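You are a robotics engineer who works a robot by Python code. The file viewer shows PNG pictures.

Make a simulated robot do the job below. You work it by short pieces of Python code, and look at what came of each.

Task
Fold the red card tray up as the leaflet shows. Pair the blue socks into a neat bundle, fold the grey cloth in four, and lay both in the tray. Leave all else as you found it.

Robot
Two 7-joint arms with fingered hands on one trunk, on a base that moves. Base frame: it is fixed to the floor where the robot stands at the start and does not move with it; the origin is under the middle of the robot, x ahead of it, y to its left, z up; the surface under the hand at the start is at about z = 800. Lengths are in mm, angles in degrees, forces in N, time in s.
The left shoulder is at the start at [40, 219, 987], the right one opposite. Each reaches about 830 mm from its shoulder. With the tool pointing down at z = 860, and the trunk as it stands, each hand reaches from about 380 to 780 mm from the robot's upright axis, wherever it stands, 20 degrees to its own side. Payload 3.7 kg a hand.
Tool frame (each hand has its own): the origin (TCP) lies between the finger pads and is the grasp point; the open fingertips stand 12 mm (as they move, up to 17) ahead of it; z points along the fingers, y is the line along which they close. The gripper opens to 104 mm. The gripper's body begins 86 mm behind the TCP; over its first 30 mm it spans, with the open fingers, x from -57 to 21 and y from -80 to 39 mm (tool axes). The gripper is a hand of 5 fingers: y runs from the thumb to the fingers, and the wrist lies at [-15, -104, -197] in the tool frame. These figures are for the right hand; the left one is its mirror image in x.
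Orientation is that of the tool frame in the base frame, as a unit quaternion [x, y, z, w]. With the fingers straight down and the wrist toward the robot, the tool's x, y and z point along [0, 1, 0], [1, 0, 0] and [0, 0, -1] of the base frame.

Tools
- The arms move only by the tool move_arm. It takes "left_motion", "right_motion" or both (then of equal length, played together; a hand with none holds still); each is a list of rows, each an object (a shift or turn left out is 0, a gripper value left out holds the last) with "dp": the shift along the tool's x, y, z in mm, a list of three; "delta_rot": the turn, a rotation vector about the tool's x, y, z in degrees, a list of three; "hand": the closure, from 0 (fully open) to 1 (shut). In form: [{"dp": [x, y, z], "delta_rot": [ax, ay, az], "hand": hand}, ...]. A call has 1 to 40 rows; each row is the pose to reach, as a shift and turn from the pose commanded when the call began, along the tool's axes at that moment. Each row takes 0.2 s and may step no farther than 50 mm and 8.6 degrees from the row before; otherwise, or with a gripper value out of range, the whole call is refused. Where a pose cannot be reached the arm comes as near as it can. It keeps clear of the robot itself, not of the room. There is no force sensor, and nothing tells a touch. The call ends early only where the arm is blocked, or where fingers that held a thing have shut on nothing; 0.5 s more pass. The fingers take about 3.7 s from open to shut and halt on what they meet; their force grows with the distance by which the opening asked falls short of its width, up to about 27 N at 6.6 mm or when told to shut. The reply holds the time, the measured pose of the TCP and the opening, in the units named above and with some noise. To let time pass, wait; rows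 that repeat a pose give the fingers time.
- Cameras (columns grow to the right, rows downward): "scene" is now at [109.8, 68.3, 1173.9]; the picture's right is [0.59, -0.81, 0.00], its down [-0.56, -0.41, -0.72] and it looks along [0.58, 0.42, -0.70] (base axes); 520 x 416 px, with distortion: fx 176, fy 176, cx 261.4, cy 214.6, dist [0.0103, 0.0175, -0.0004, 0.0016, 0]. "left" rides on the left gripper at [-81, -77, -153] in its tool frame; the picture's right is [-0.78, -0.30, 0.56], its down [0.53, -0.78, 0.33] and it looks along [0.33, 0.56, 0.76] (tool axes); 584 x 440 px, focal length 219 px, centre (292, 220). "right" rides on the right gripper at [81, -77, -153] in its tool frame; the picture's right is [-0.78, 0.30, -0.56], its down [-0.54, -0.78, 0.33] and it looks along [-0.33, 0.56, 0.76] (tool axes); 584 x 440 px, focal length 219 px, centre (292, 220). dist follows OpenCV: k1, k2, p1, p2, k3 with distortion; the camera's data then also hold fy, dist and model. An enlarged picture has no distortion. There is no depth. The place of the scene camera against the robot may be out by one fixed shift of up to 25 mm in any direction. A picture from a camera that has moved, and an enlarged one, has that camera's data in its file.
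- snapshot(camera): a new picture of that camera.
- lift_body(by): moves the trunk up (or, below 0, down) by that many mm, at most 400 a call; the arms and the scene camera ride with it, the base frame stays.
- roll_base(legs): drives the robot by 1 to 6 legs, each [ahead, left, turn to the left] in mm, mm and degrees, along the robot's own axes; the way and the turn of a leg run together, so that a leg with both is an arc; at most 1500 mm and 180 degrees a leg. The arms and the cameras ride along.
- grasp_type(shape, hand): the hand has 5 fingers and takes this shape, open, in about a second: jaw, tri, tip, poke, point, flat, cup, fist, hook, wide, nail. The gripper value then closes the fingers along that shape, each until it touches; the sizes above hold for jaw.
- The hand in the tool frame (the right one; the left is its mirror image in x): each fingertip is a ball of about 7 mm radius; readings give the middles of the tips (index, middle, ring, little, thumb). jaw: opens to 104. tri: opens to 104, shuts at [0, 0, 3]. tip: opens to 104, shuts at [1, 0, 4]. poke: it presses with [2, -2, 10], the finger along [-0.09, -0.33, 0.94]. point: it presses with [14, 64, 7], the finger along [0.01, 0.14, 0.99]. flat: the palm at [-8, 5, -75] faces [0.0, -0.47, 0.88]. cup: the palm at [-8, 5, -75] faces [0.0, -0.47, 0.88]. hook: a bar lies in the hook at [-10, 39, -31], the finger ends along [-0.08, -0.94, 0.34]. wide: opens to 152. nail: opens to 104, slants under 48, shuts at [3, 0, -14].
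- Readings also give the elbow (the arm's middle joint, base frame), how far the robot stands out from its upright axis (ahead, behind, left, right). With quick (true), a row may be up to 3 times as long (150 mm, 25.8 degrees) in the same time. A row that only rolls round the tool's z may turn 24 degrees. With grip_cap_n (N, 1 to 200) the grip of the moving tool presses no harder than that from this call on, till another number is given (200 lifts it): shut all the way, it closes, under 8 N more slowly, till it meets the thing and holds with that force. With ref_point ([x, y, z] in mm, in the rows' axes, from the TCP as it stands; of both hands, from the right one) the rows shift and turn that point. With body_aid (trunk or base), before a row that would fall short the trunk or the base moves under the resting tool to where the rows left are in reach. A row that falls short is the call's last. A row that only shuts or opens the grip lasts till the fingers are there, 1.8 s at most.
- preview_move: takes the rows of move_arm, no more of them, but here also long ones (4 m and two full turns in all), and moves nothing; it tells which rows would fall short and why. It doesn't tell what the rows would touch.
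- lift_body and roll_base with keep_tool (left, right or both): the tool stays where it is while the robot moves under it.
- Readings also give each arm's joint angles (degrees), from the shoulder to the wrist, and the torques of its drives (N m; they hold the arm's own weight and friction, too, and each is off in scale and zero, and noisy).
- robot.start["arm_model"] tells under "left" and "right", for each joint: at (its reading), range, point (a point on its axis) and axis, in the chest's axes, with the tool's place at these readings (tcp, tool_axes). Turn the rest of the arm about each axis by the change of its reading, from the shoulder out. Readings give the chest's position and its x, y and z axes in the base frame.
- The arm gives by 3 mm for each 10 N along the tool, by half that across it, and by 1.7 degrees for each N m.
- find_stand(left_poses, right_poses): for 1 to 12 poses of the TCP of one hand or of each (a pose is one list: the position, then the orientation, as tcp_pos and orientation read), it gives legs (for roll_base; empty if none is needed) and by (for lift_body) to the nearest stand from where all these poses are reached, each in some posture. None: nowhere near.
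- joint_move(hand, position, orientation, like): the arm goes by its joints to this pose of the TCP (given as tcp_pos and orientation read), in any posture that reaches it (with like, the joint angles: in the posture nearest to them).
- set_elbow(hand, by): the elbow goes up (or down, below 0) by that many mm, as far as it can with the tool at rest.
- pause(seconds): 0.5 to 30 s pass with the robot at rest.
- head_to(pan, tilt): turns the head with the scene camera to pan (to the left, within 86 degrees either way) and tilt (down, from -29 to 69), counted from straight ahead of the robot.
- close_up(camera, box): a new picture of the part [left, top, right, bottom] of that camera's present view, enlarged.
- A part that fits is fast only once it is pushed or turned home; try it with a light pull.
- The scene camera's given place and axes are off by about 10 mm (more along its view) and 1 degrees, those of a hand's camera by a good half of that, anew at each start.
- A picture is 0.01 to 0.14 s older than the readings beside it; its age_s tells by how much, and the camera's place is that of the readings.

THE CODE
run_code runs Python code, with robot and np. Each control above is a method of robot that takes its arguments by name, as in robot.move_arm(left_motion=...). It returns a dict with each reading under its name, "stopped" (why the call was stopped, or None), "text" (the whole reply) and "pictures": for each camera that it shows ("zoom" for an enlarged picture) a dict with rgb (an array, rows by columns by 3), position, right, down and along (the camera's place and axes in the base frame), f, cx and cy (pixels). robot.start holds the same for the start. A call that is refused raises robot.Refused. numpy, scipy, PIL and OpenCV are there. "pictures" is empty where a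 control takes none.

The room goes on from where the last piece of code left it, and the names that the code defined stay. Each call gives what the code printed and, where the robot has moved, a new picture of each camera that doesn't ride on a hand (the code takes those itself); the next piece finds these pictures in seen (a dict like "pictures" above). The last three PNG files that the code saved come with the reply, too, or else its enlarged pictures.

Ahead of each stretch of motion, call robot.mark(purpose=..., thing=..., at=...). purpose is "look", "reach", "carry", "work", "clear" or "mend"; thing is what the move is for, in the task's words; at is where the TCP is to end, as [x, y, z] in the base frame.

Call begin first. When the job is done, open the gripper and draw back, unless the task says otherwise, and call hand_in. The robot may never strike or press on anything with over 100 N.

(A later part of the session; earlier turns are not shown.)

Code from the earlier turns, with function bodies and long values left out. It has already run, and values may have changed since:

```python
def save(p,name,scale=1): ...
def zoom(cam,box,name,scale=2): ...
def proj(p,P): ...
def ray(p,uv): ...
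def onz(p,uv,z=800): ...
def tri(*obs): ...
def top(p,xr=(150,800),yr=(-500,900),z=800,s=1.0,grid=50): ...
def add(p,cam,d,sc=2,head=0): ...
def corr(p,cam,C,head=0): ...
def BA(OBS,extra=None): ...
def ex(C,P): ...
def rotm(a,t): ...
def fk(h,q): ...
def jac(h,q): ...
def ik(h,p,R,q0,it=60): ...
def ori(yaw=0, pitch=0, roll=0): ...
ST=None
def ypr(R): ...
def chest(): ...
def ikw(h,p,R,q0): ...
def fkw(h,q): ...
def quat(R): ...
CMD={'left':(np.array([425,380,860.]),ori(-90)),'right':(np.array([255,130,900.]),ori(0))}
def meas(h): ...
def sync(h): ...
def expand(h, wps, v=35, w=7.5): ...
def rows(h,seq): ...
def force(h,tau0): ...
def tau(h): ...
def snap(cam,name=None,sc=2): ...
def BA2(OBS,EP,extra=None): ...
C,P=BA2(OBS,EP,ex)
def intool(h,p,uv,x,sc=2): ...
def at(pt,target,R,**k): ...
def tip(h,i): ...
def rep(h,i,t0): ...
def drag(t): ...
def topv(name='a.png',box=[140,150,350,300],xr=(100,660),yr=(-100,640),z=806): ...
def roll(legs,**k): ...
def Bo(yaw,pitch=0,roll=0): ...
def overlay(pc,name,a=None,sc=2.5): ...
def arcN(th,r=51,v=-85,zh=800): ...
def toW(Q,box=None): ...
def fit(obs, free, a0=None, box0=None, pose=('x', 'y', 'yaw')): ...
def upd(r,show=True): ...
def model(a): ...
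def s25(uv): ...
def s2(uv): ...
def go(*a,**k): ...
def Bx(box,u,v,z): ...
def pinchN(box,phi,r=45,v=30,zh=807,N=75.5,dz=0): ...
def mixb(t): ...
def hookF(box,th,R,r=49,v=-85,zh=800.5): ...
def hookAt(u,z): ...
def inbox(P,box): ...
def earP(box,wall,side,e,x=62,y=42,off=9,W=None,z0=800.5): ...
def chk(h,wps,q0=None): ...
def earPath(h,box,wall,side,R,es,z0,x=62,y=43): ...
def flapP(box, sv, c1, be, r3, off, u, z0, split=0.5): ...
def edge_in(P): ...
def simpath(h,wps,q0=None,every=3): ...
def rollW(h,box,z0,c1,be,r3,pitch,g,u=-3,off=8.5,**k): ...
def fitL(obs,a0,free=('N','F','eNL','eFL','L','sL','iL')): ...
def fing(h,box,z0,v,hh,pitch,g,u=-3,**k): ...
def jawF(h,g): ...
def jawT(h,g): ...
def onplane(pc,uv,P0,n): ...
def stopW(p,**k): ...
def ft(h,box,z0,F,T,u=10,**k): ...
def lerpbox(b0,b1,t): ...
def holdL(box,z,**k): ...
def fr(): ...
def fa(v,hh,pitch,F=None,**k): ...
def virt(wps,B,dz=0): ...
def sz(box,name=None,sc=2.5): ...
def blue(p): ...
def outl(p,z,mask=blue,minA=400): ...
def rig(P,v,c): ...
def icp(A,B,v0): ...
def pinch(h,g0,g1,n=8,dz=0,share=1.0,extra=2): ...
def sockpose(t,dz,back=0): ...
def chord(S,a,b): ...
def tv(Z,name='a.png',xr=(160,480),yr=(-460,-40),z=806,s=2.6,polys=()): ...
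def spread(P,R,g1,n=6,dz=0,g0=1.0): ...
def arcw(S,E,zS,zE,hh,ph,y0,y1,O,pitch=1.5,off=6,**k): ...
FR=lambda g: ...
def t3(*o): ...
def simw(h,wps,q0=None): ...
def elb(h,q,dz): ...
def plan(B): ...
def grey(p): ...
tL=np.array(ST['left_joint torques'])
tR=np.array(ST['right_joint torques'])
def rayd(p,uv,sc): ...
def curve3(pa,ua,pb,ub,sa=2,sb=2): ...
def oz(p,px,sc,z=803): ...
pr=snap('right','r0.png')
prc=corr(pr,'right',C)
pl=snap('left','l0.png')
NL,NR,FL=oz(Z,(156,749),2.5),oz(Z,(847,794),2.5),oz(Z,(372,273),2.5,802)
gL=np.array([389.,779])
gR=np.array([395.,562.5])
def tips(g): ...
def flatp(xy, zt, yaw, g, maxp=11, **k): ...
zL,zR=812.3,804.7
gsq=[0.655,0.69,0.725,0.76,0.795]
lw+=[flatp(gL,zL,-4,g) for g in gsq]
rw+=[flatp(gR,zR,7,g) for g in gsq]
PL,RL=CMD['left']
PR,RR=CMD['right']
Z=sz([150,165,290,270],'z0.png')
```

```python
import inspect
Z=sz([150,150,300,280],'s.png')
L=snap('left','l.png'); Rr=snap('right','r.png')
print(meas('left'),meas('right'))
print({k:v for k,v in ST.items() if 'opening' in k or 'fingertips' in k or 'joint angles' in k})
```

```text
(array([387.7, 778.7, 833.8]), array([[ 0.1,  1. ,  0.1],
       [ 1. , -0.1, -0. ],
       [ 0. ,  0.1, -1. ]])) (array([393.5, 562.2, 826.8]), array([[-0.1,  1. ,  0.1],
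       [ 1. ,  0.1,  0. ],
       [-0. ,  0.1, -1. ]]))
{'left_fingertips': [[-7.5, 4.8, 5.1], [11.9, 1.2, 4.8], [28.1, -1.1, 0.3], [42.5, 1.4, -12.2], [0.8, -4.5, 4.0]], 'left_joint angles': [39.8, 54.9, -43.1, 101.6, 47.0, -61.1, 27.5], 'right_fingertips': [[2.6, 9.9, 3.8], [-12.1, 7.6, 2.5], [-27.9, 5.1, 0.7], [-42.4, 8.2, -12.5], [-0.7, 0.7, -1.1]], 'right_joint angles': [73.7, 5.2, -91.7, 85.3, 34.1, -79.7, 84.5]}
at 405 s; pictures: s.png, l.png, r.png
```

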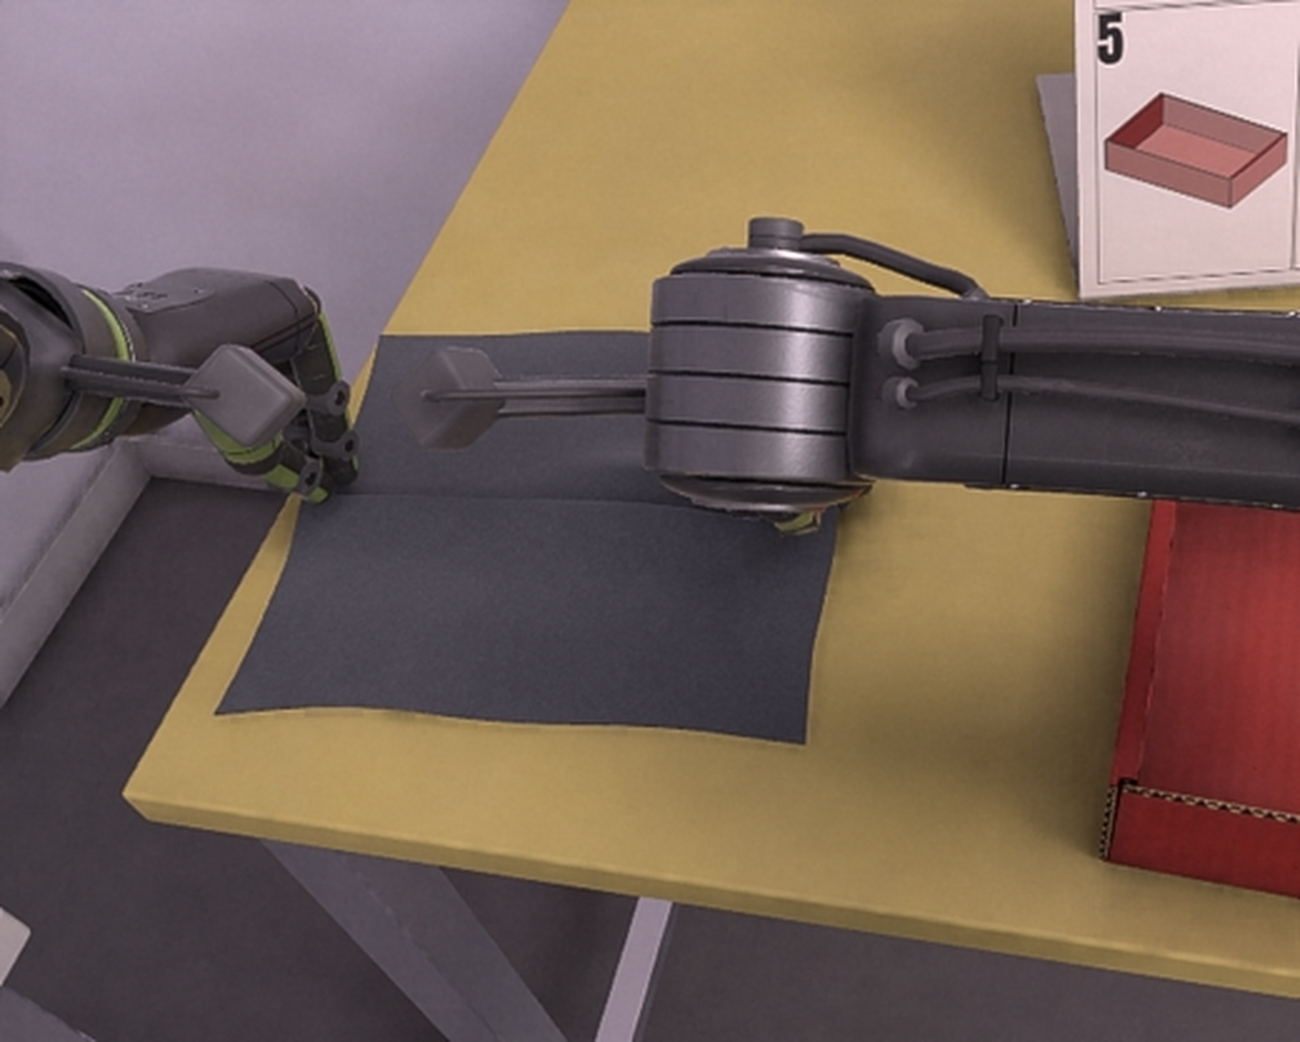

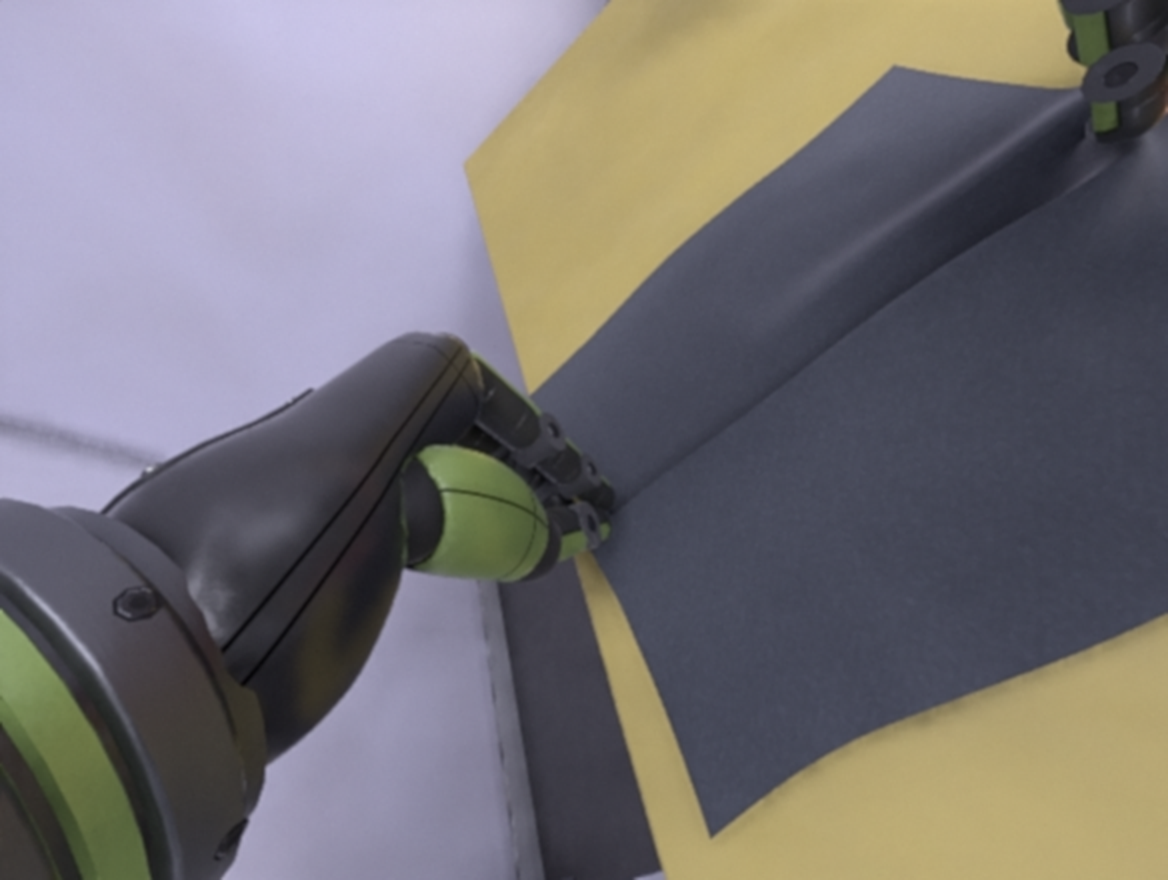

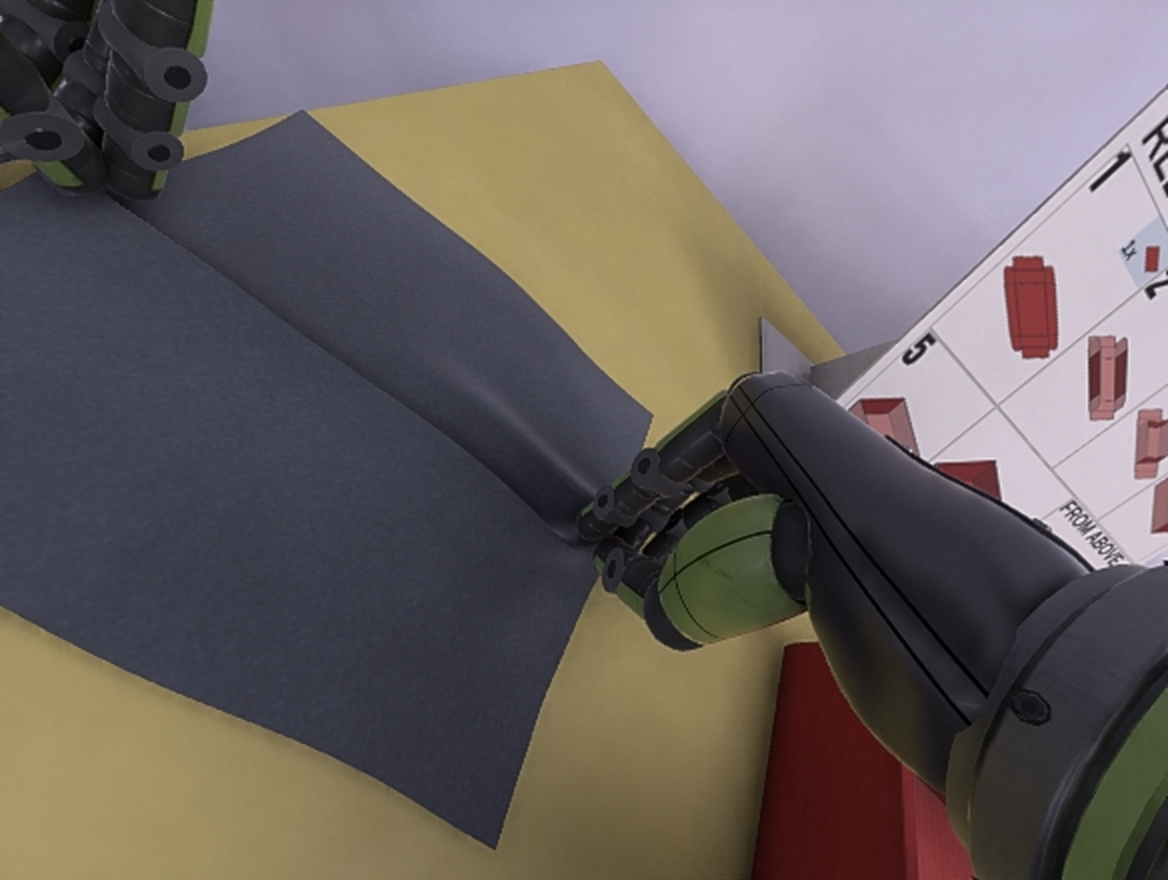

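```python
zr=zoom('right',[210,190,350,320],'zr.png',2)
zl=zoom('left',[450,10,584,140],'zl.png',2)
Z=sz([160,180,270,255])
tv(Z,'a.png',xr=(240,540),yr=(500,840),z=804,s=3.2)
```

```text
at 407 s; pictures: zr.png, zl.png, a.png
```

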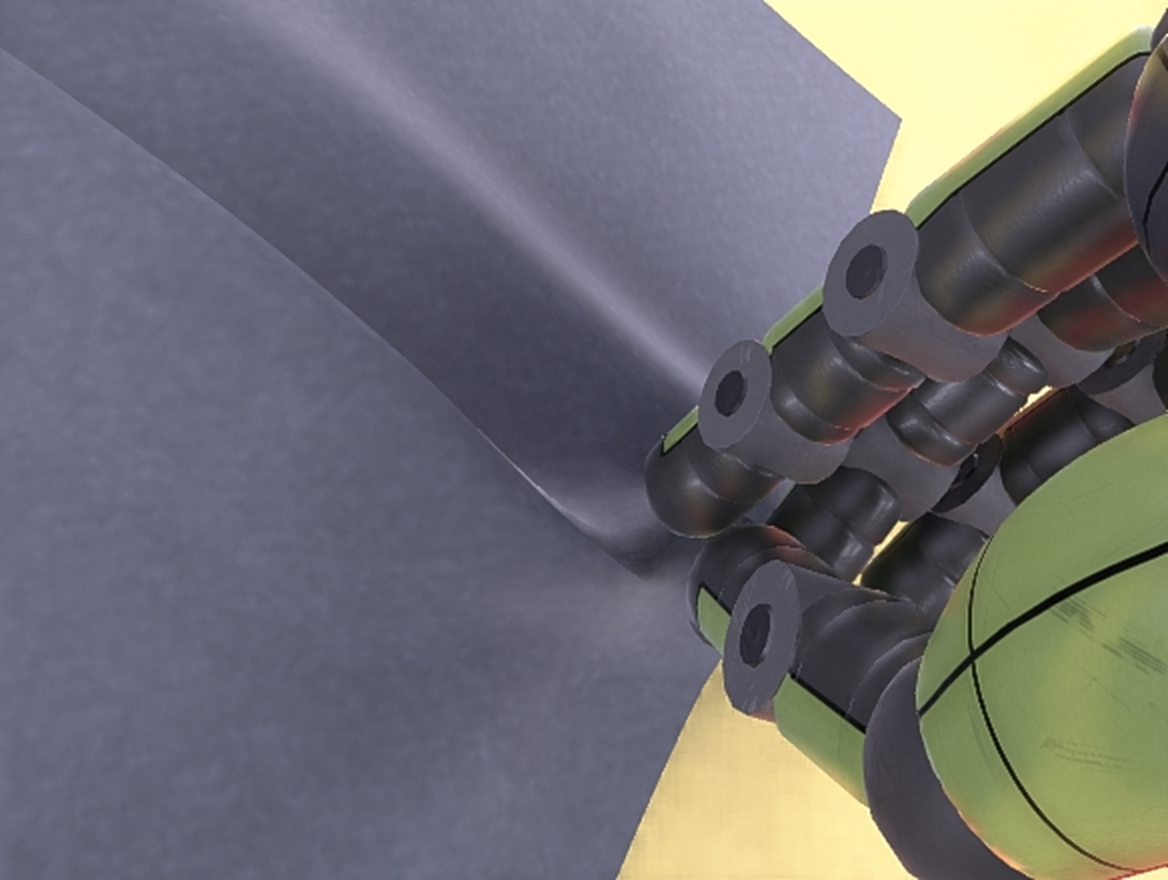

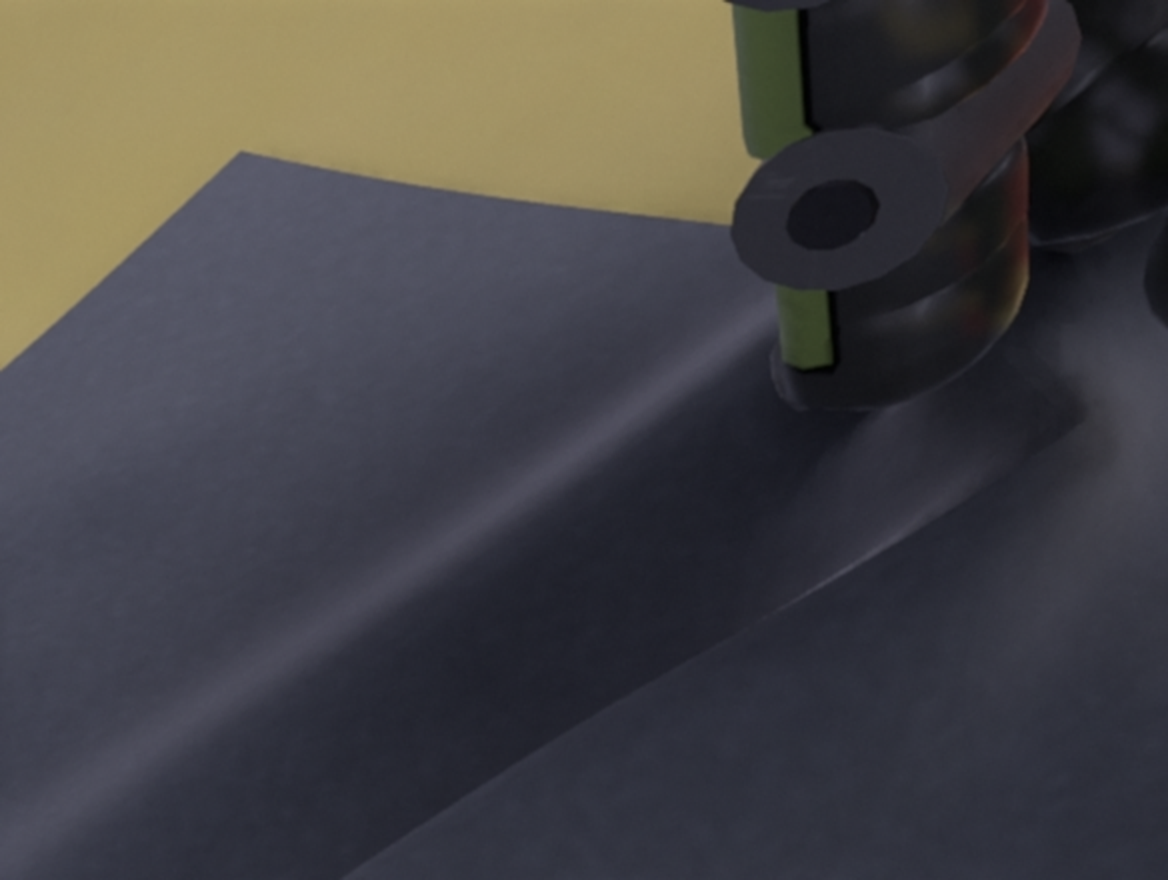

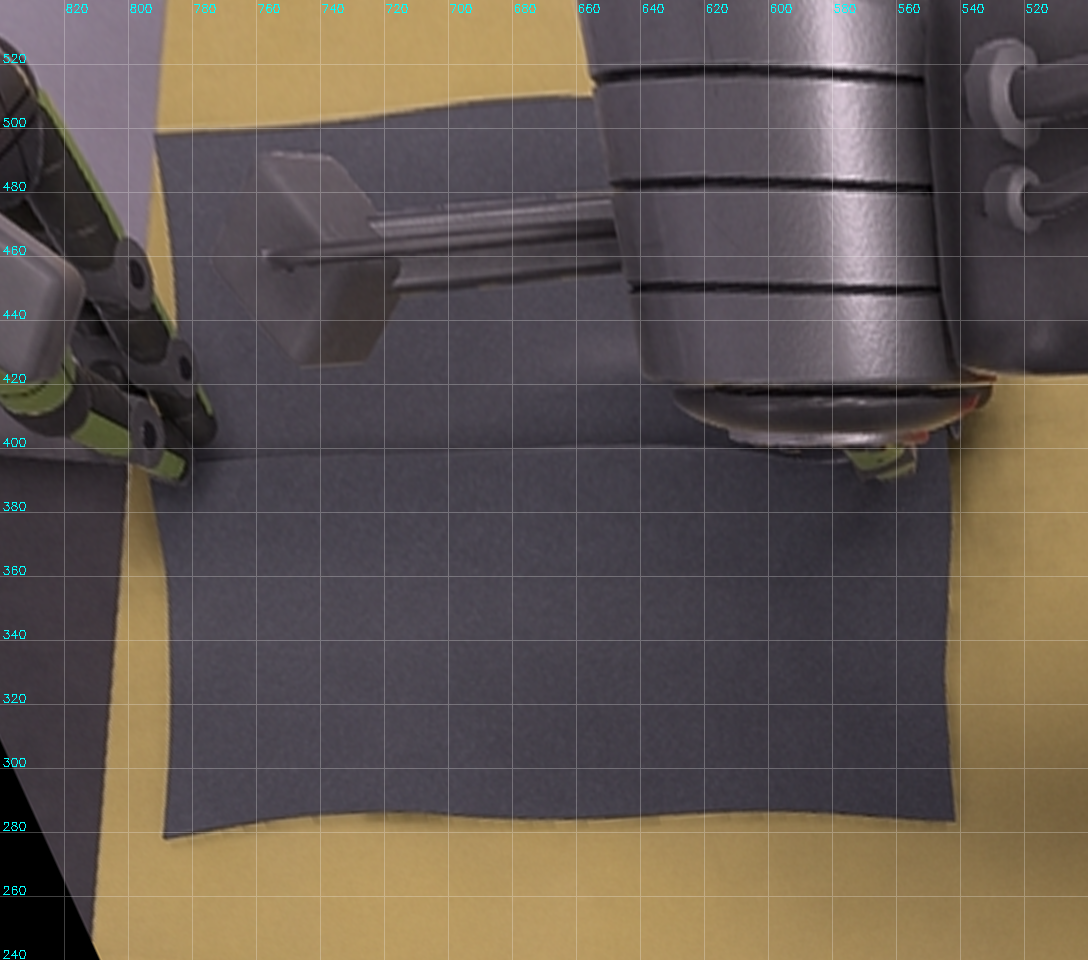

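```python
robot.mark(purpose='mend',thing='grey cloth',at=[383,562,910])
r=go(left=[dict(p=np.array([386,772,838.]),R=ori(-4,3),g=0.72,n=9)],right=[dict(p=np.array([383,562,910.]),R=ori(7,3),g=1,n=9)])
print(r['text'][:600])
Z=sz([150,150,300,280],'s.png')
L=snap('left','l.png'); Rr=snap('right','r.png')
```

```text
left [386.  772.  837.5] err [ 0.   0.  -0.5] ypr [-4.1  2.8  0.1] w 27.0 q [ 40.  55. -43. 103.  46. -62.  29.]
right [383.4 561.7 909.7] err [ 0.4 -0.3 -0.3] ypr [ 7.2  2.8 -0.3] w 1.2 q [ 81.   6. -86.  92.  41. -88.  83.]
t 409.6
time_s: 409.6
left_tcp_pos: [386.0, 772.0, 837.5]
left_orientation: [0.732, 0.681, 0.017, 0.017]
left_width: 27.0
left_shape: jaw
left_fingertips: [[-6.5, 22.3, 3.4], [10.8, 20.7, 4.9], [28.3, 22.3, -0.2], [43.3, 23.9, -11.7], [-0.2, -22.0, 3.1]]
left_joint angles: [40.0, 54.6, -43.1, 102.9, 46.4, -62.3, 28.6]
left_joint torques: [13.29, 5.8, 7.25, 1.83, -0.31, 0.7, -0.05]
left_elbow: [9.2, 921.1, 998.3]
right_tcp_pos: [383.4, 561.7, 909.7]
right_orientation: [0.661, 0.75, 0.017, 0.018]
right_width: 1.2
right_shape: jaw
right_fingertips: [[5.7, 1.9, 2.9], [-11.7, 0.3, 2.0], [-27.6, 3.1, 1.5],
at 410 s; pictures: scene, s.png, l.png, r.png
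```

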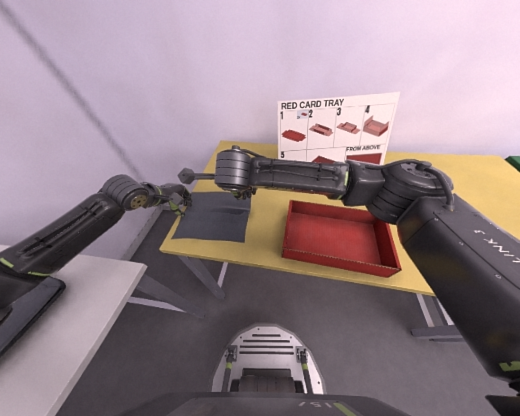

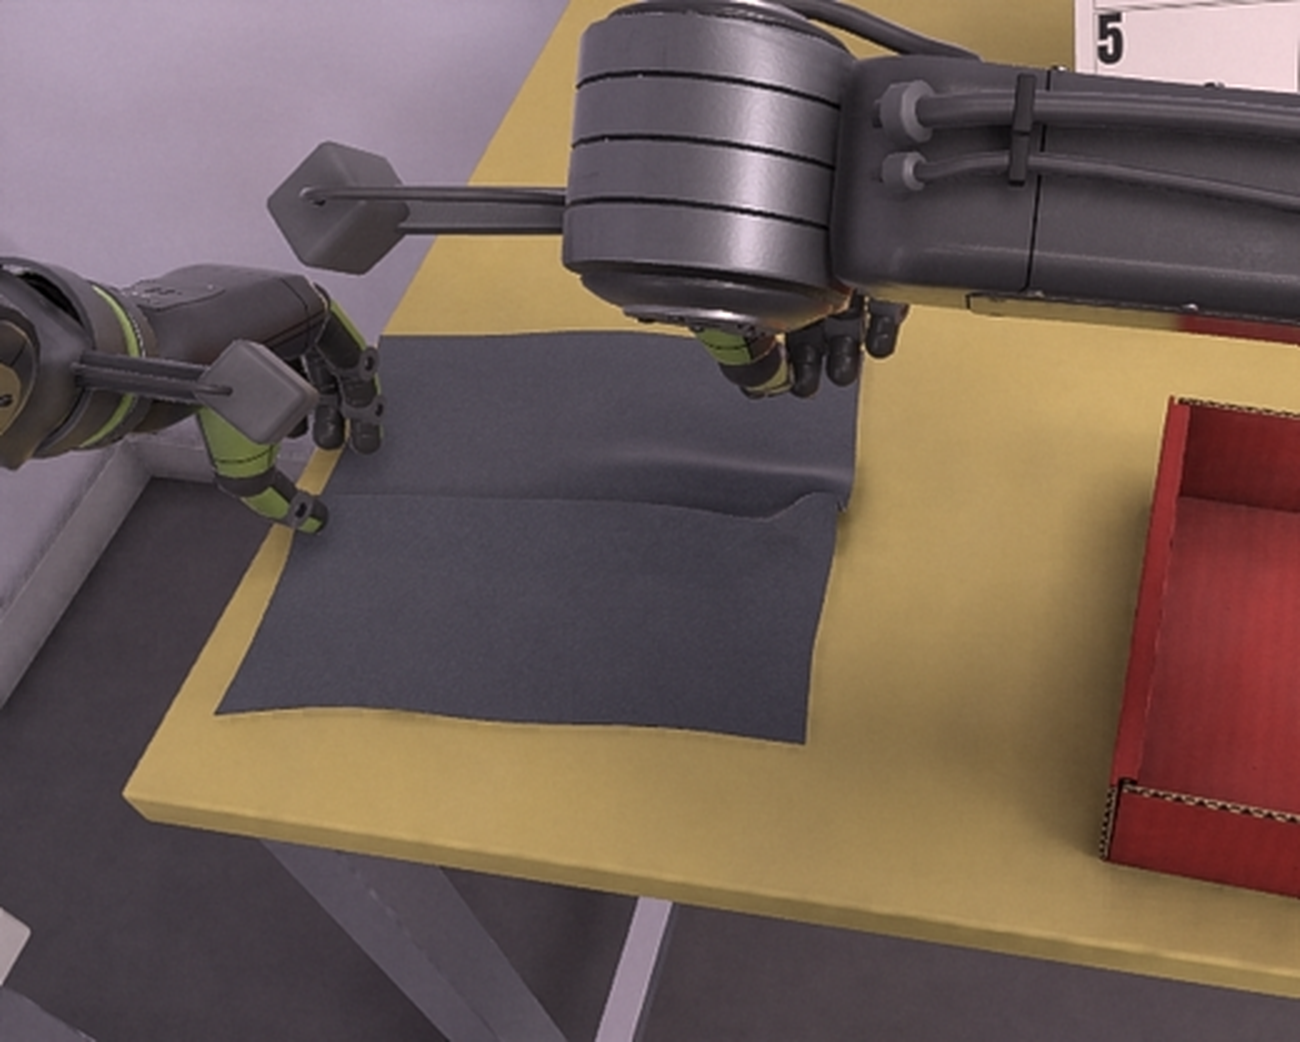

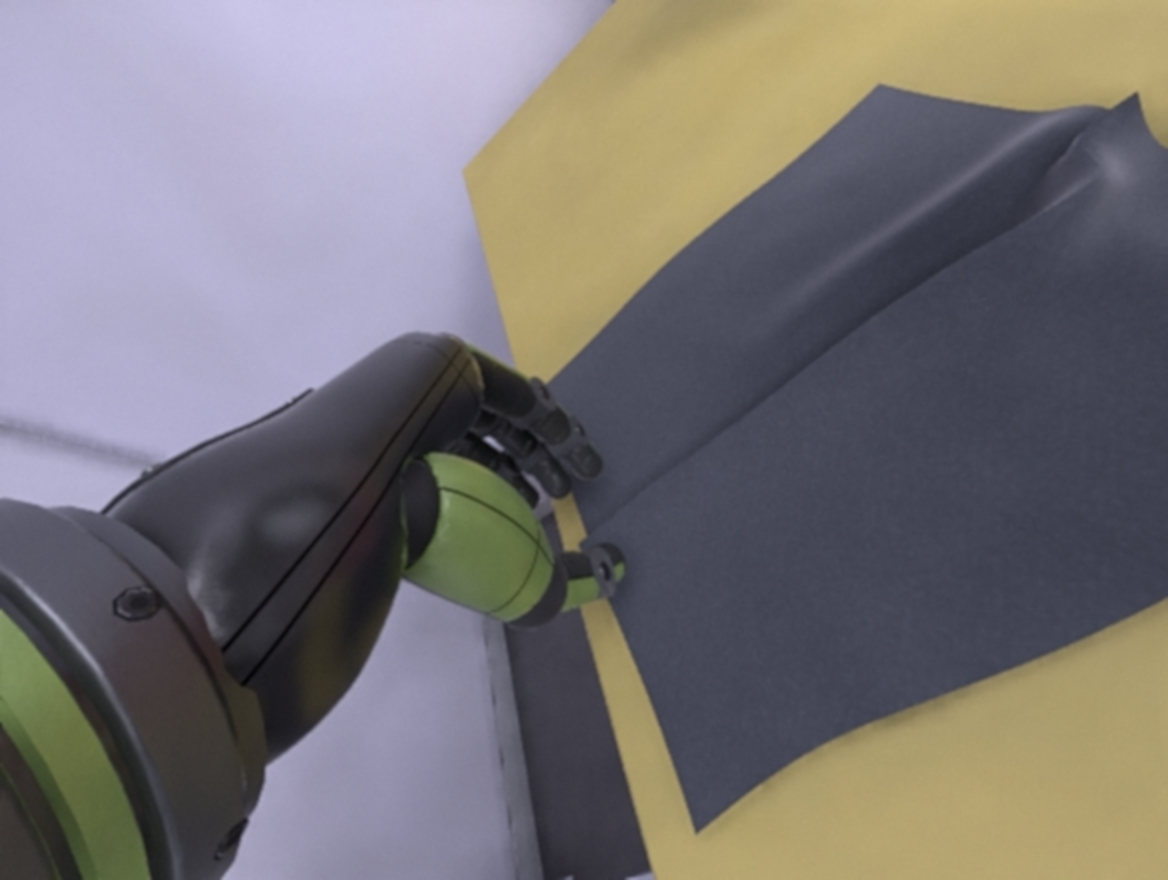

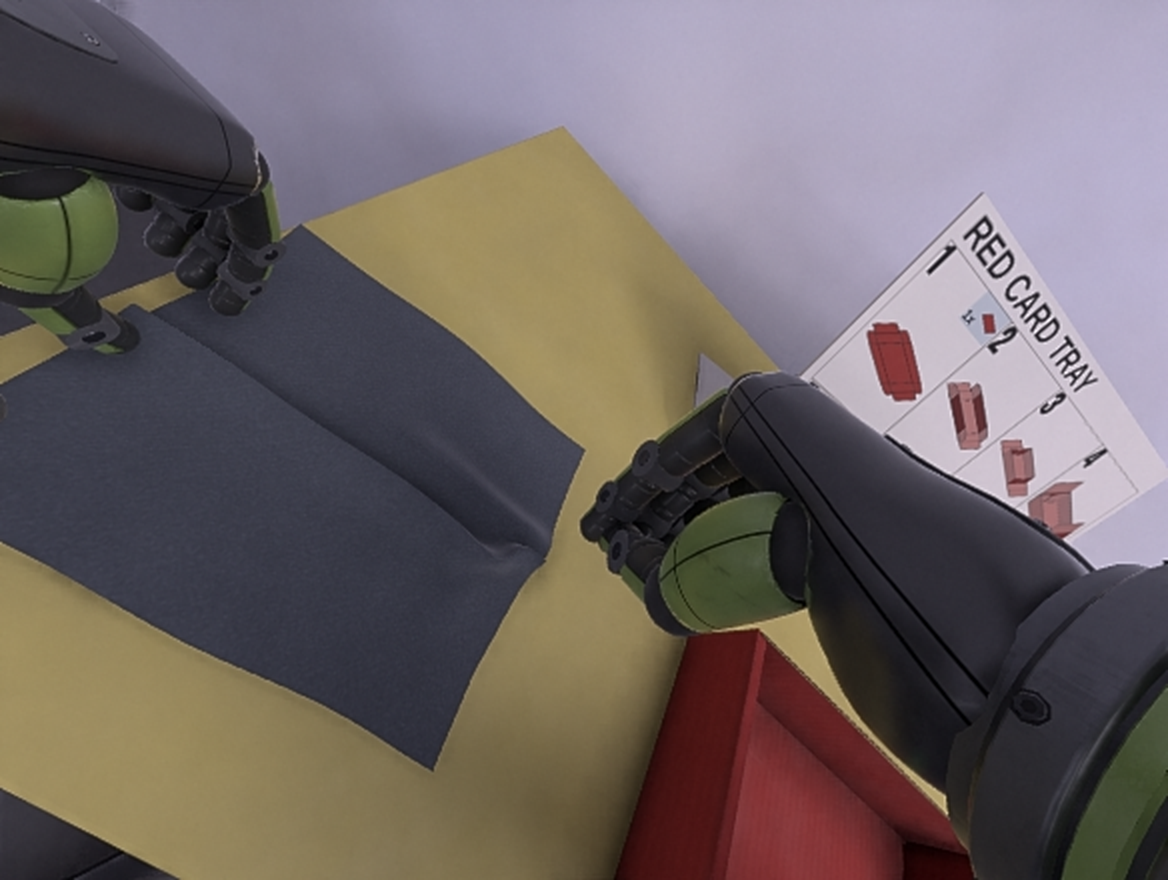

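```python
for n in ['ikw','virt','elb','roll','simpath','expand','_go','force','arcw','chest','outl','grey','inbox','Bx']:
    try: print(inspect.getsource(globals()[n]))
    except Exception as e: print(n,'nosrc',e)
print(r['text'][600:])
print([ (j['range']) for j in robot.start['arm_model']['left']['joints']] if 'joints' in robot.start['arm_model']['left'] else robot.start['arm_model']['left'])
Z=sz([155,180,290,280])
tv(Z,'a.png',xr=(190,540),yr=(400,840),z=803,s=2.6)
```

```text
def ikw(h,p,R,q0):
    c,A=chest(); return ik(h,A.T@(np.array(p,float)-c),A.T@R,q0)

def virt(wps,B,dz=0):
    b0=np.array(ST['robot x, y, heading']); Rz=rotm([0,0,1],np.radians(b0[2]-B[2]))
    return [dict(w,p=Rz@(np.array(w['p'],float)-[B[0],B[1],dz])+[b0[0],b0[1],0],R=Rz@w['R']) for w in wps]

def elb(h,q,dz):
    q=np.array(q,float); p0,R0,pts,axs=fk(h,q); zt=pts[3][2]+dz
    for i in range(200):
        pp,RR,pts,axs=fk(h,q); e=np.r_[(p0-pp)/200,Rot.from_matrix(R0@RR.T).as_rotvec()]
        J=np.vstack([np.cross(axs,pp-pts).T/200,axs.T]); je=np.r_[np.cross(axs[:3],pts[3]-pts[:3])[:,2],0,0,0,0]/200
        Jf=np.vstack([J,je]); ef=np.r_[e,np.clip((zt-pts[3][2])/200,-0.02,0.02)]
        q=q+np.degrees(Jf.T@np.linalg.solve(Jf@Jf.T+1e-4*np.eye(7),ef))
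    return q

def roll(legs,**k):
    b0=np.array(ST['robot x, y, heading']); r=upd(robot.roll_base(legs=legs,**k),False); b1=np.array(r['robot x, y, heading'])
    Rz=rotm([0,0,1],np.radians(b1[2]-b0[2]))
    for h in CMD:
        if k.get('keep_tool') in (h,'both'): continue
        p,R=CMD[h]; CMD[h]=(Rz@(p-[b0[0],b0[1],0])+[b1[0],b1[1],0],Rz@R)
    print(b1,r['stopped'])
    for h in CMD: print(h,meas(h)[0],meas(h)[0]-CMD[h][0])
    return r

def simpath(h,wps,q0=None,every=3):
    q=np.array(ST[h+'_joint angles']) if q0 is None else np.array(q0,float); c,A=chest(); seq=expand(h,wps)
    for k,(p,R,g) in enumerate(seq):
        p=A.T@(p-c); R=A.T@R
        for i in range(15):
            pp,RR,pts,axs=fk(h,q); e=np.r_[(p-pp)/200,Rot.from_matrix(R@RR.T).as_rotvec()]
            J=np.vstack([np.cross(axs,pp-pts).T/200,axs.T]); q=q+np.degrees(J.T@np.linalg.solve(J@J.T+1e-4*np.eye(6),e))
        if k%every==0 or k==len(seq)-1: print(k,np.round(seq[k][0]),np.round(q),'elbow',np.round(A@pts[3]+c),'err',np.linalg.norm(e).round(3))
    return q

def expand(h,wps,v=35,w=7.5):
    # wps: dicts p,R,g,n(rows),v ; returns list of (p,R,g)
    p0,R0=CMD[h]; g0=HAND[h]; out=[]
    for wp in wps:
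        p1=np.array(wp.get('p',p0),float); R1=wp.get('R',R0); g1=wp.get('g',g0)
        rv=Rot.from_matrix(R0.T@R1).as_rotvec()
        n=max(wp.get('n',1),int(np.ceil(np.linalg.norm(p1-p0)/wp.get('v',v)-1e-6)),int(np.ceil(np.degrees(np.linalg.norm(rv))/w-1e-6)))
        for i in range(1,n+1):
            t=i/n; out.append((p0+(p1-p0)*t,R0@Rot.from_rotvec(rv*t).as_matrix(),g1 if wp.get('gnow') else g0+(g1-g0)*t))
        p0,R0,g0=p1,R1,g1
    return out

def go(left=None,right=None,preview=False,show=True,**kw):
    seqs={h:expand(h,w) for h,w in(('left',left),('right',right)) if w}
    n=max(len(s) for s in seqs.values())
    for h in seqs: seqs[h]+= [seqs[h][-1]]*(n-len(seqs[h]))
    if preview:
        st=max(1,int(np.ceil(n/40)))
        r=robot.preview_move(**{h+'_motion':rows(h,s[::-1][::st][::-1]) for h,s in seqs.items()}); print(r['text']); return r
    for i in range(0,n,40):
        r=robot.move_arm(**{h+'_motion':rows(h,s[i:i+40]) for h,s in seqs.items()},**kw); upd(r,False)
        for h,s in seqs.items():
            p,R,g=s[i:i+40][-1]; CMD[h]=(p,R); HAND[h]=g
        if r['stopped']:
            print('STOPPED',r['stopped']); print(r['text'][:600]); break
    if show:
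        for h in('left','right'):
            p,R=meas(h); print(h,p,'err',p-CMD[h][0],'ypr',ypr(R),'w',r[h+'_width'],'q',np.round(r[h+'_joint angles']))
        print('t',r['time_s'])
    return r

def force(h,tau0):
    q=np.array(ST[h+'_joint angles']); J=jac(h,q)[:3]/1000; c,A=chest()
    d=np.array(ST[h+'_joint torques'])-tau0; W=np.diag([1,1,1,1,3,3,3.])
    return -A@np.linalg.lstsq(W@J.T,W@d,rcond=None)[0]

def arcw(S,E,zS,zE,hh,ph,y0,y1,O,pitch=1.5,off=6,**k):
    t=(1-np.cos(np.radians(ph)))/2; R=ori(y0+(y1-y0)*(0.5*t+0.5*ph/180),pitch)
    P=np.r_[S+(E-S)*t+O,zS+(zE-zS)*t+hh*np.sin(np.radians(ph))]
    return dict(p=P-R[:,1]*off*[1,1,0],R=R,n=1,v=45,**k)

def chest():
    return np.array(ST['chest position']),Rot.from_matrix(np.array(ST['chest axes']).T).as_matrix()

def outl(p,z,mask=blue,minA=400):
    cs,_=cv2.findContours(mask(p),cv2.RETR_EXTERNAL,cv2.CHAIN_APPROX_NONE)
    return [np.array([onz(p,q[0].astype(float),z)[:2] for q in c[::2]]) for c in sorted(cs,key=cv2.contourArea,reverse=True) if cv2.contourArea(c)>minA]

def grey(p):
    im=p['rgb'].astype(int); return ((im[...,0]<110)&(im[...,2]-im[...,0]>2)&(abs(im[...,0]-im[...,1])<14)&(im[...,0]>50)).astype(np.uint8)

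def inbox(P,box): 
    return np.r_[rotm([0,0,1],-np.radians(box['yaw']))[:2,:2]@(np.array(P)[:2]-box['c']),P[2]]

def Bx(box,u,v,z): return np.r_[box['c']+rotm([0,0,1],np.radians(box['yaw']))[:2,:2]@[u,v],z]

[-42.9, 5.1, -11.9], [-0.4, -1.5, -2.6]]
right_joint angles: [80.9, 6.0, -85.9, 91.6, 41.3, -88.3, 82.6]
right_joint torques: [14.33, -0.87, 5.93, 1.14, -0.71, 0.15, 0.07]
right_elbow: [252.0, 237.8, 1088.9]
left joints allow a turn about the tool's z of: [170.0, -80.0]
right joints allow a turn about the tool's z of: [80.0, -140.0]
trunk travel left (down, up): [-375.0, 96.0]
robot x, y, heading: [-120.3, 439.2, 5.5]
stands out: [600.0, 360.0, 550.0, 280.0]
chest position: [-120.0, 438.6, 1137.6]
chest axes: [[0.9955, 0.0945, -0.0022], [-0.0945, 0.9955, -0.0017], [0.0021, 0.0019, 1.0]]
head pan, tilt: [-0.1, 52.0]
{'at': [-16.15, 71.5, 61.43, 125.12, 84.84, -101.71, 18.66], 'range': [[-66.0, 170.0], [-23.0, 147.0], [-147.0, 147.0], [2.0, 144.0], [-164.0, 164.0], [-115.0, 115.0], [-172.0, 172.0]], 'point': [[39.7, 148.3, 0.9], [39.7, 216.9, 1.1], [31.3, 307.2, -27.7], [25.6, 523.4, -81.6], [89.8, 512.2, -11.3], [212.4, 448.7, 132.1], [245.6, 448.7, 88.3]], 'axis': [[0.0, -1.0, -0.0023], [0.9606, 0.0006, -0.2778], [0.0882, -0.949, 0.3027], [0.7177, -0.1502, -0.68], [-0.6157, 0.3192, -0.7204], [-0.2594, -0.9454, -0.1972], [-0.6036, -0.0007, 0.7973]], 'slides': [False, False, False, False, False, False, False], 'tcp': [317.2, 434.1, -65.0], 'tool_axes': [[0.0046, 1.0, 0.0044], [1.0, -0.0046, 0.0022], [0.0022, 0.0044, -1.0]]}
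at 410 s; pictures: a.png
```

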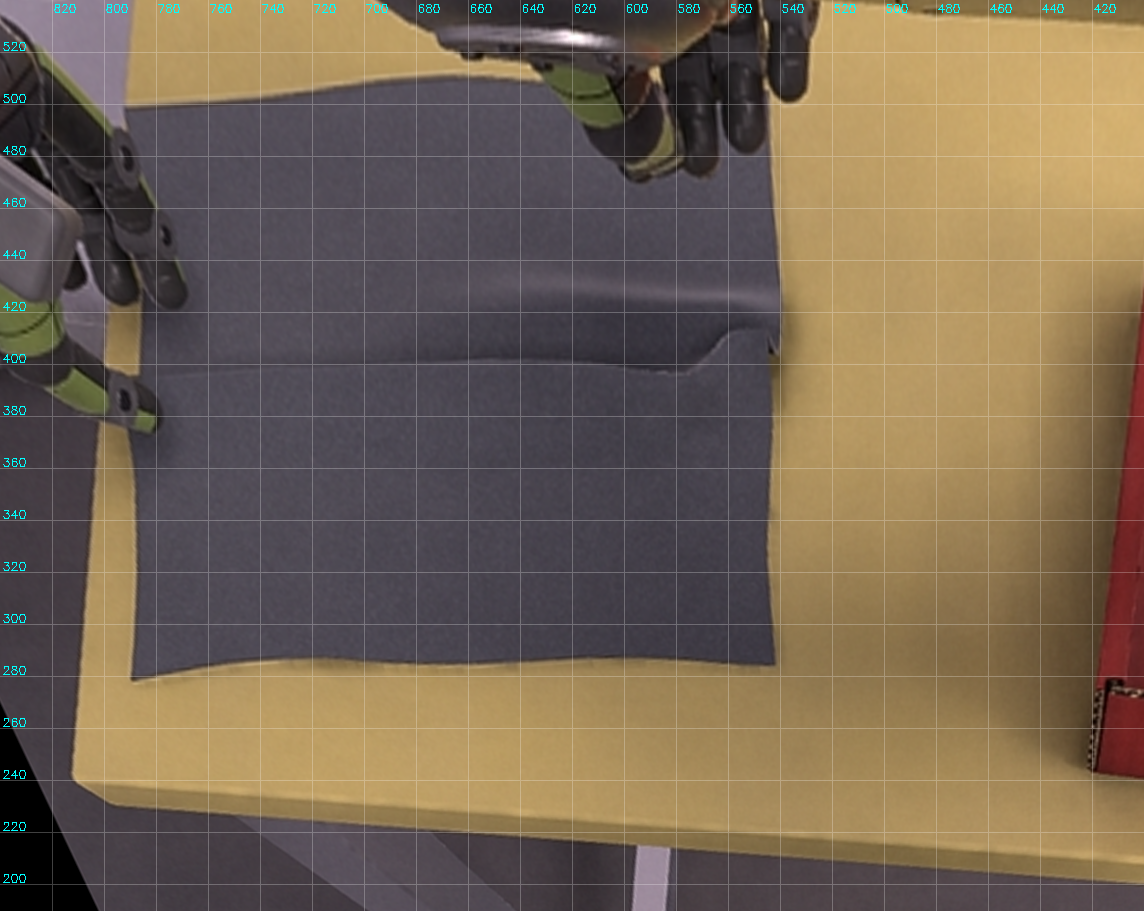

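```python
Z=sz([150,150,300,280])
Rc=corr(Rr,'right',C); 
p,R=meas('left')
for nm,a,b in [('thumb DIP',(303,512),(93,338)),('index DIP',(380,405),(250,283)),('index PIP',(372,360),(270,254))]:
    P=t3((Z,a,2.5),(Rc,b,2)); print(nm,P,np.round(R.T@(P-p)))
def test(B,dz,pit=40,yl=-8,yr=15):
    print('BASE',B,dz)
    for h,yaw,ys in(('left',yl,(770,750)),('right',yr,(565,545))):
        w=[dict(p=np.array([290,ys[0],815.]),R=ori(yaw,-5)),dict(p=np.array([215,ys[1],815.]),R=ori(yaw,-5)),dict(p=np.array([215,ys[1],800.]),R=ori(yaw,pit)),dict(p=np.array([330,ys[1],920.]),R=ori(yaw,20)),dict(p=np.array([430,ys[1]-15,815.]),R=ori(yaw,-5))]
        simw(h,virt(w,B,dz))
test(ST['robot x, y, heading'],0)
test((-200,470,10),0)
test((-200,470,10),-60)
```

```text
thumb DIP [349. 759. 853.] [-16. -35. -17.]
index DIP [411. 749. 851.] [-21.  27. -12.]
index PIP [408. 739. 883.] [-31.  26. -44.]
BASE [-120.3, 439.2, 5.5] 0
[ 31.  66. -43. 116.  52. -62.  31.] elbow(chest) [ 124.  502. -111.] err 0.0
[ 21.  77. -42. 132.  45. -58.  44.] elbow(chest) [ 83. 524. -70.] err 0.0
[-15.  80. -46. 127. -71. -46. 128.] elbow(chest) [ 36. 527. -66.] err 0.0
[ 33.  75. -41. 128.  36. -47.  49.] elbow(chest) [104. 520. -71.] err 0.0
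[ 53.  43. -54.  86.  52. -66.  21.] elbow(chest) [ 240.  422. -137.] err 0.0
[ 71.   6. -93. 100.  39. -86.  86.] elbow(chest) [ 340. -235. -103.] err 0.0
[ 69.   7. -96. 114.  36. -96.  96.] elbow(chest) [ 335. -239. -117.] err 0.0
[  64.   -3. -128.  114.  -16. -116.  117.] elbow(chest) [ 317. -187. -151.] err 0.0
[ 84.  12. -98. 115.  24. -91.  97.] elbow(chest) [ 352. -265.  -37.] err 0.0
[ 79.   9. -96.  76.  51. -65.  68.] elbow(chest) [ 350. -251.  -63.] err 0.0
BASE (-200, 470, 10) 0
[ 46.  44. -49.  97.  48. -70.  23.] elbow(chest) [ 222.  425. -156.] err 0.0
[ 38.  52. -48. 115.  45. -72.  33.] elbow(chest) [ 179.  457. -154.] err 0.0
[ -9.  48. -24. 119. -25. -21.  65.] elbow(chest) [  24.  446. -218.] err 0.0
[ 52.  51. -54. 110.  38. -53.  39.] elbow(chest) [ 213.  454. -119.] err 0.0
[ 67.  21. -63.  54.  56. -59.  11.] elbow(chest) [ 321.  315. -110.] err 0.0
[ 73.  17. -90.  94.  42. -78.  77.] elbow(chest) [ 335. -294.  -93.] err 0.0
[ 70.  20. -92. 111.  38. -87.  88.] elbow(chest) [ 326. -312. -103.] err 0.0
[  61.   16. -117.  115.  -25. -102.  110.] elbow(chest) [ 306. -293. -158.] err 0.0
[ 82.  25. -94. 111.  23. -80.  89.] elbow(chest) [ 333. -336.  -41.] err 0.0
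[ 79.  14. -94.  63.  57. -58.  55.] elbow(chest) [ 346. -279.  -61.] err 0.0
BASE (-200, 470, 10) -60
[ 52.  44. -47. 100.  53. -78.  24.] elbow(chest) [ 235.  429. -134.] err 0.0
[ 45.  53. -46. 119.  52. -80.  34.] elbow(chest) [ 194.  460. -133.] err 0.0
[ -3.  57. -26. 128. -17. -30.  66.] elbow(chest) [  47.  479. -178.] err 0.0
[ 58.  51. -49. 111.  44. -61.  35.] elbow(chest) [ 227.  452. -102.] err 0.0
[ 70.  22. -60.  59.  56. -67.  12.] elbow(chest) [326. 321. -90.] err 0.0
[ 78.  17. -85.  98.  47. -84.  76.] elbow(chest) [ 342. -297.  -65.] err 0.0
[ 76.  20. -87. 115.  45. -93.  87.] elbow(chest) [ 335. -313.  -73.] err 0.0
[  69.   16. -116.  123.  -17. -107.  108.] elbow(chest) [ 327. -291. -118.] err 0.0
[ 89.  25. -90. 112.  32. -83.  86.] elbow(chest) [ 336. -338.   -5.] err 0.0
[ 84.  16. -90.  67.  60. -65.  53.] elbow(chest) [ 349. -288.  -34.] err 0.0
at 410 s; pictures: 728_zoom.png
```

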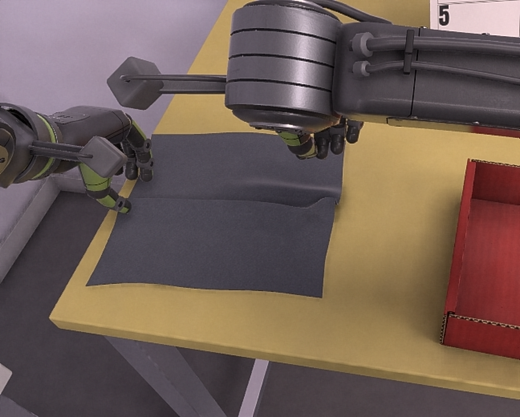

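```python
def test(B,dz,pit=35,yl=-8,yr=6):
    print('BASE',B,dz)
    for h,yaw,ys in(('left',yl,(770,722)),('right',yr,(565,507))):
        w=[dict(p=np.array([290,ys[0],815.]),R=ori(yaw,-5)),dict(p=np.array([210,ys[1],815.]),R=ori(yaw,-5)),dict(p=np.array([205,ys[1],795.]),R=ori(yaw,pit)),dict(p=np.array([330,ys[1],920.]),R=ori(yaw,20)),dict(p=np.array([425,ys[1]-15,815.]),R=ori(yaw,-5))]
        simw(h,virt(w,B,dz))
test(ST['robot x, y, heading'],0,yr=12)
test((-190,490,5.5),0)
test((-220,490,5.5),0)
S=snap('scene','sc.png',2.4)
```

```text
BASE [-120.3, 439.2, 5.5] 0
[ 31.  66. -43. 116.  52. -62.  31.] elbow(chest) [ 124.  502. -111.] err 0.0
[ 22.  73. -44. 135.  41. -64.  48.] elbow(chest) [ 93. 516. -93.] err 0.0
[-19.  76. -40. 132. -59. -44. 113.] elbow(chest) [ 25. 522. -86.] err 0.0
[ 34.  69. -42. 130.  33. -53.  50.] elbow(chest) [121. 509. -93.] err 0.0
[ 52.  41. -54.  89.  49. -68.  26.] elbow(chest) [ 244.  413. -143.] err 0.0
[ 71.   5. -93.  99.  38. -88.  89.] elbow(chest) [ 340. -231. -104.] err 0.0
[ 68.  12. -96. 121.  35. -98. 100.] elbow(chest) [ 330. -270. -119.] err 0.0
[  63.    2. -127.  120.  -14. -118.  118.] elbow(chest) [ 317. -214. -156.] err 0.0
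[ 84.  17. -98. 121.  23. -94.  99.] elbow(chest) [ 347. -295.  -37.] err 0.0
[ 79.  15. -96.  84.  49. -67.  72.] elbow(chest) [ 345. -286.  -61.] err 0.0
BASE (-190, 490, 5.5) 0
[ 42.  49. -47. 105.  47. -71.  30.] elbow(chest) [ 194.  449. -152.] err 0.0
[ 34.  53. -49. 124.  39. -77.  44.] elbow(chest) [ 165.  461. -158.] err 0.0
[ -6.  56. -37. 127. -33. -38.  78.] elbow(chest) [  35.  472. -188.] err 0.0
[ 45.  51. -48. 118.  30. -62.  45.] elbow(chest) [ 199.  454. -138.] err 0.0
[ 60.  26. -58.  69.  47. -66.  22.] elbow(chest) [ 299.  341. -135.] err 0.0
[ 72.  13. -90.  94.  40. -83.  84.] elbow(chest) [ 338. -272.  -97.] err 0.0
[ 69.  23. -93. 118.  36. -92.  94.] elbow(chest) [ 319. -329. -106.] err 0.0
[  62.   17. -119.  120.  -19. -109.  112.] elbow(chest) [ 307. -295. -156.] err 0.0
[ 82.  25. -95. 114.  23. -87.  93.] elbow(chest) [ 332. -340.  -43.] err 0.0
[ 78.  17. -93.  70.  53. -63.  63.] elbow(chest) [ 342. -294.  -64.] err 0.0
BASE (-220, 490, 5.5) 0
[ 45.  45. -48.  98.  47. -70.  26.] elbow(chest) [ 214.  432. -154.] err 0.0
[ 38.  49. -49. 118.  40. -76.  41.] elbow(chest) [ 183.  448. -162.] err 0.0
[ -1.  52. -37. 123. -27. -36.  72.] elbow(chest) [  51.  460. -204.] err 0.0
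[ 48.  47. -49. 111.  31. -60.  42.] elbow(chest) [ 217.  440. -138.] err 0.0
[ 64.  21. -58.  57.  49. -63.  17.] elbow(chest) [ 316.  315. -122.] err 0.0
[ 73.  12. -89.  88.  42. -80.  80.] elbow(chest) [ 340. -268.  -93.] err 0.0
[ 70.  24. -92. 113.  38. -88.  90.] elbow(chest) [ 320. -331. -101.] err 0.0
[  61.   19. -115.  117.  -18. -102.  110.] elbow(chest) [ 304. -309. -154.] err 0.0
[ 82.  25. -93. 108.  23. -82.  90.] elbow(chest) [ 332. -339.  -44.] err 0.0
[ 78.  13. -91.  60.  55. -60.  56.] elbow(chest) [ 346. -274.  -66.] err 0.0
at 410 s; pictures: sc.png
```

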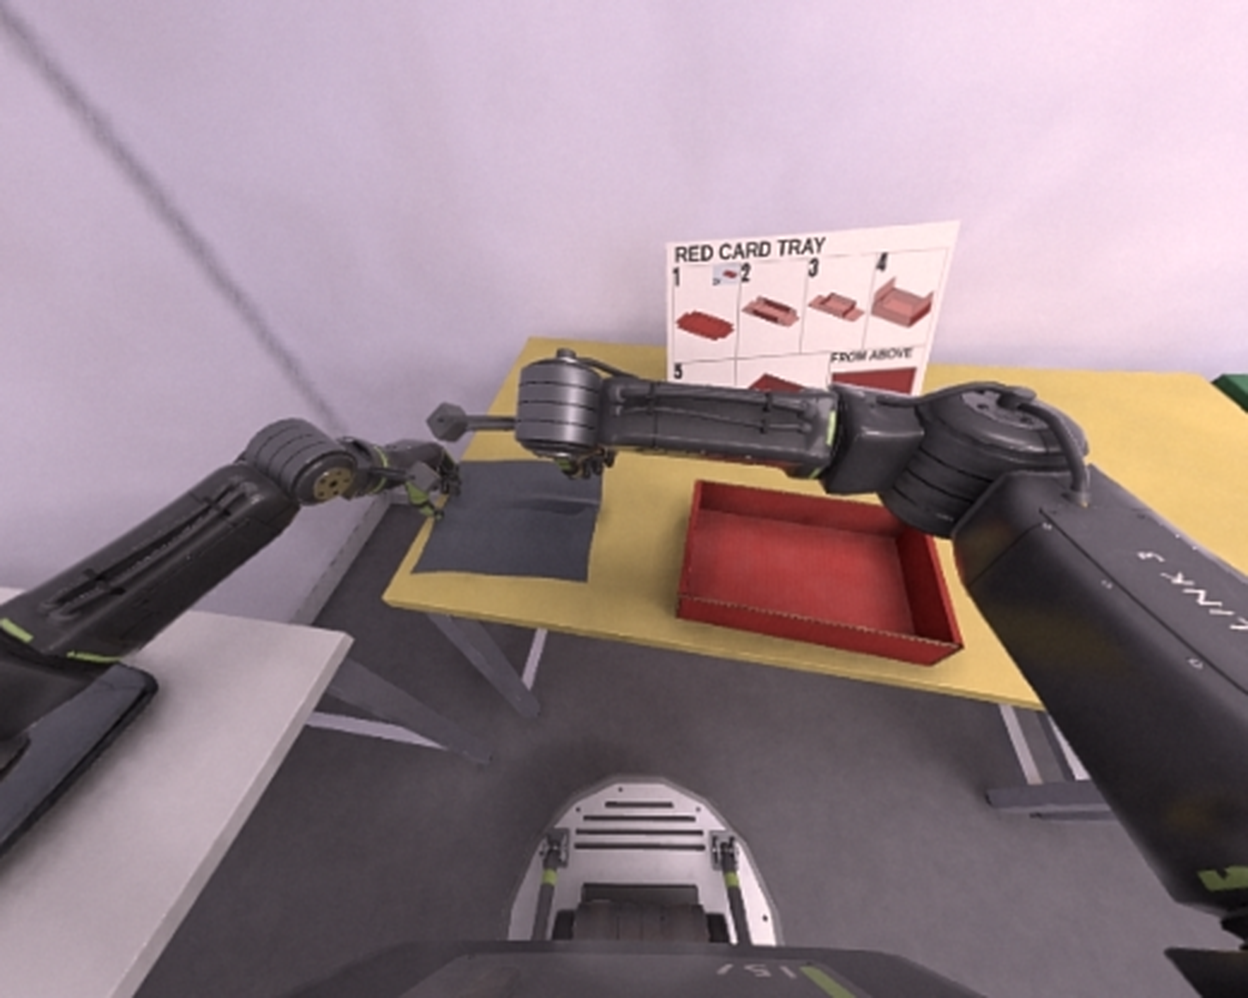

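```python
robot.mark(purpose='reach',thing='grey cloth',at=[292,768,820])
b=np.array(ST['robot x, y, heading']); d=rotm([0,0,1],-np.radians(b[2]))[:2,:2]@(np.array([-210,490])-b[:2]); print(d)
r=roll([[float(d[0]),float(d[1]),0.0]])
Z=sz([165,150,300,260])
tv(Z,'a.png',xr=(190,540),yr=(400,840),z=803,s=2.6)
```

```text
[-84.4  59.2]
[-205.4  489.7    5.3] None
left [300.1 822.3 837.3] [-2.   1.6 -0.7]
right [296.9 612.2 910.5] [-1.4  1.5  0.5]
at 411 s; pictures: scene, a.png
```

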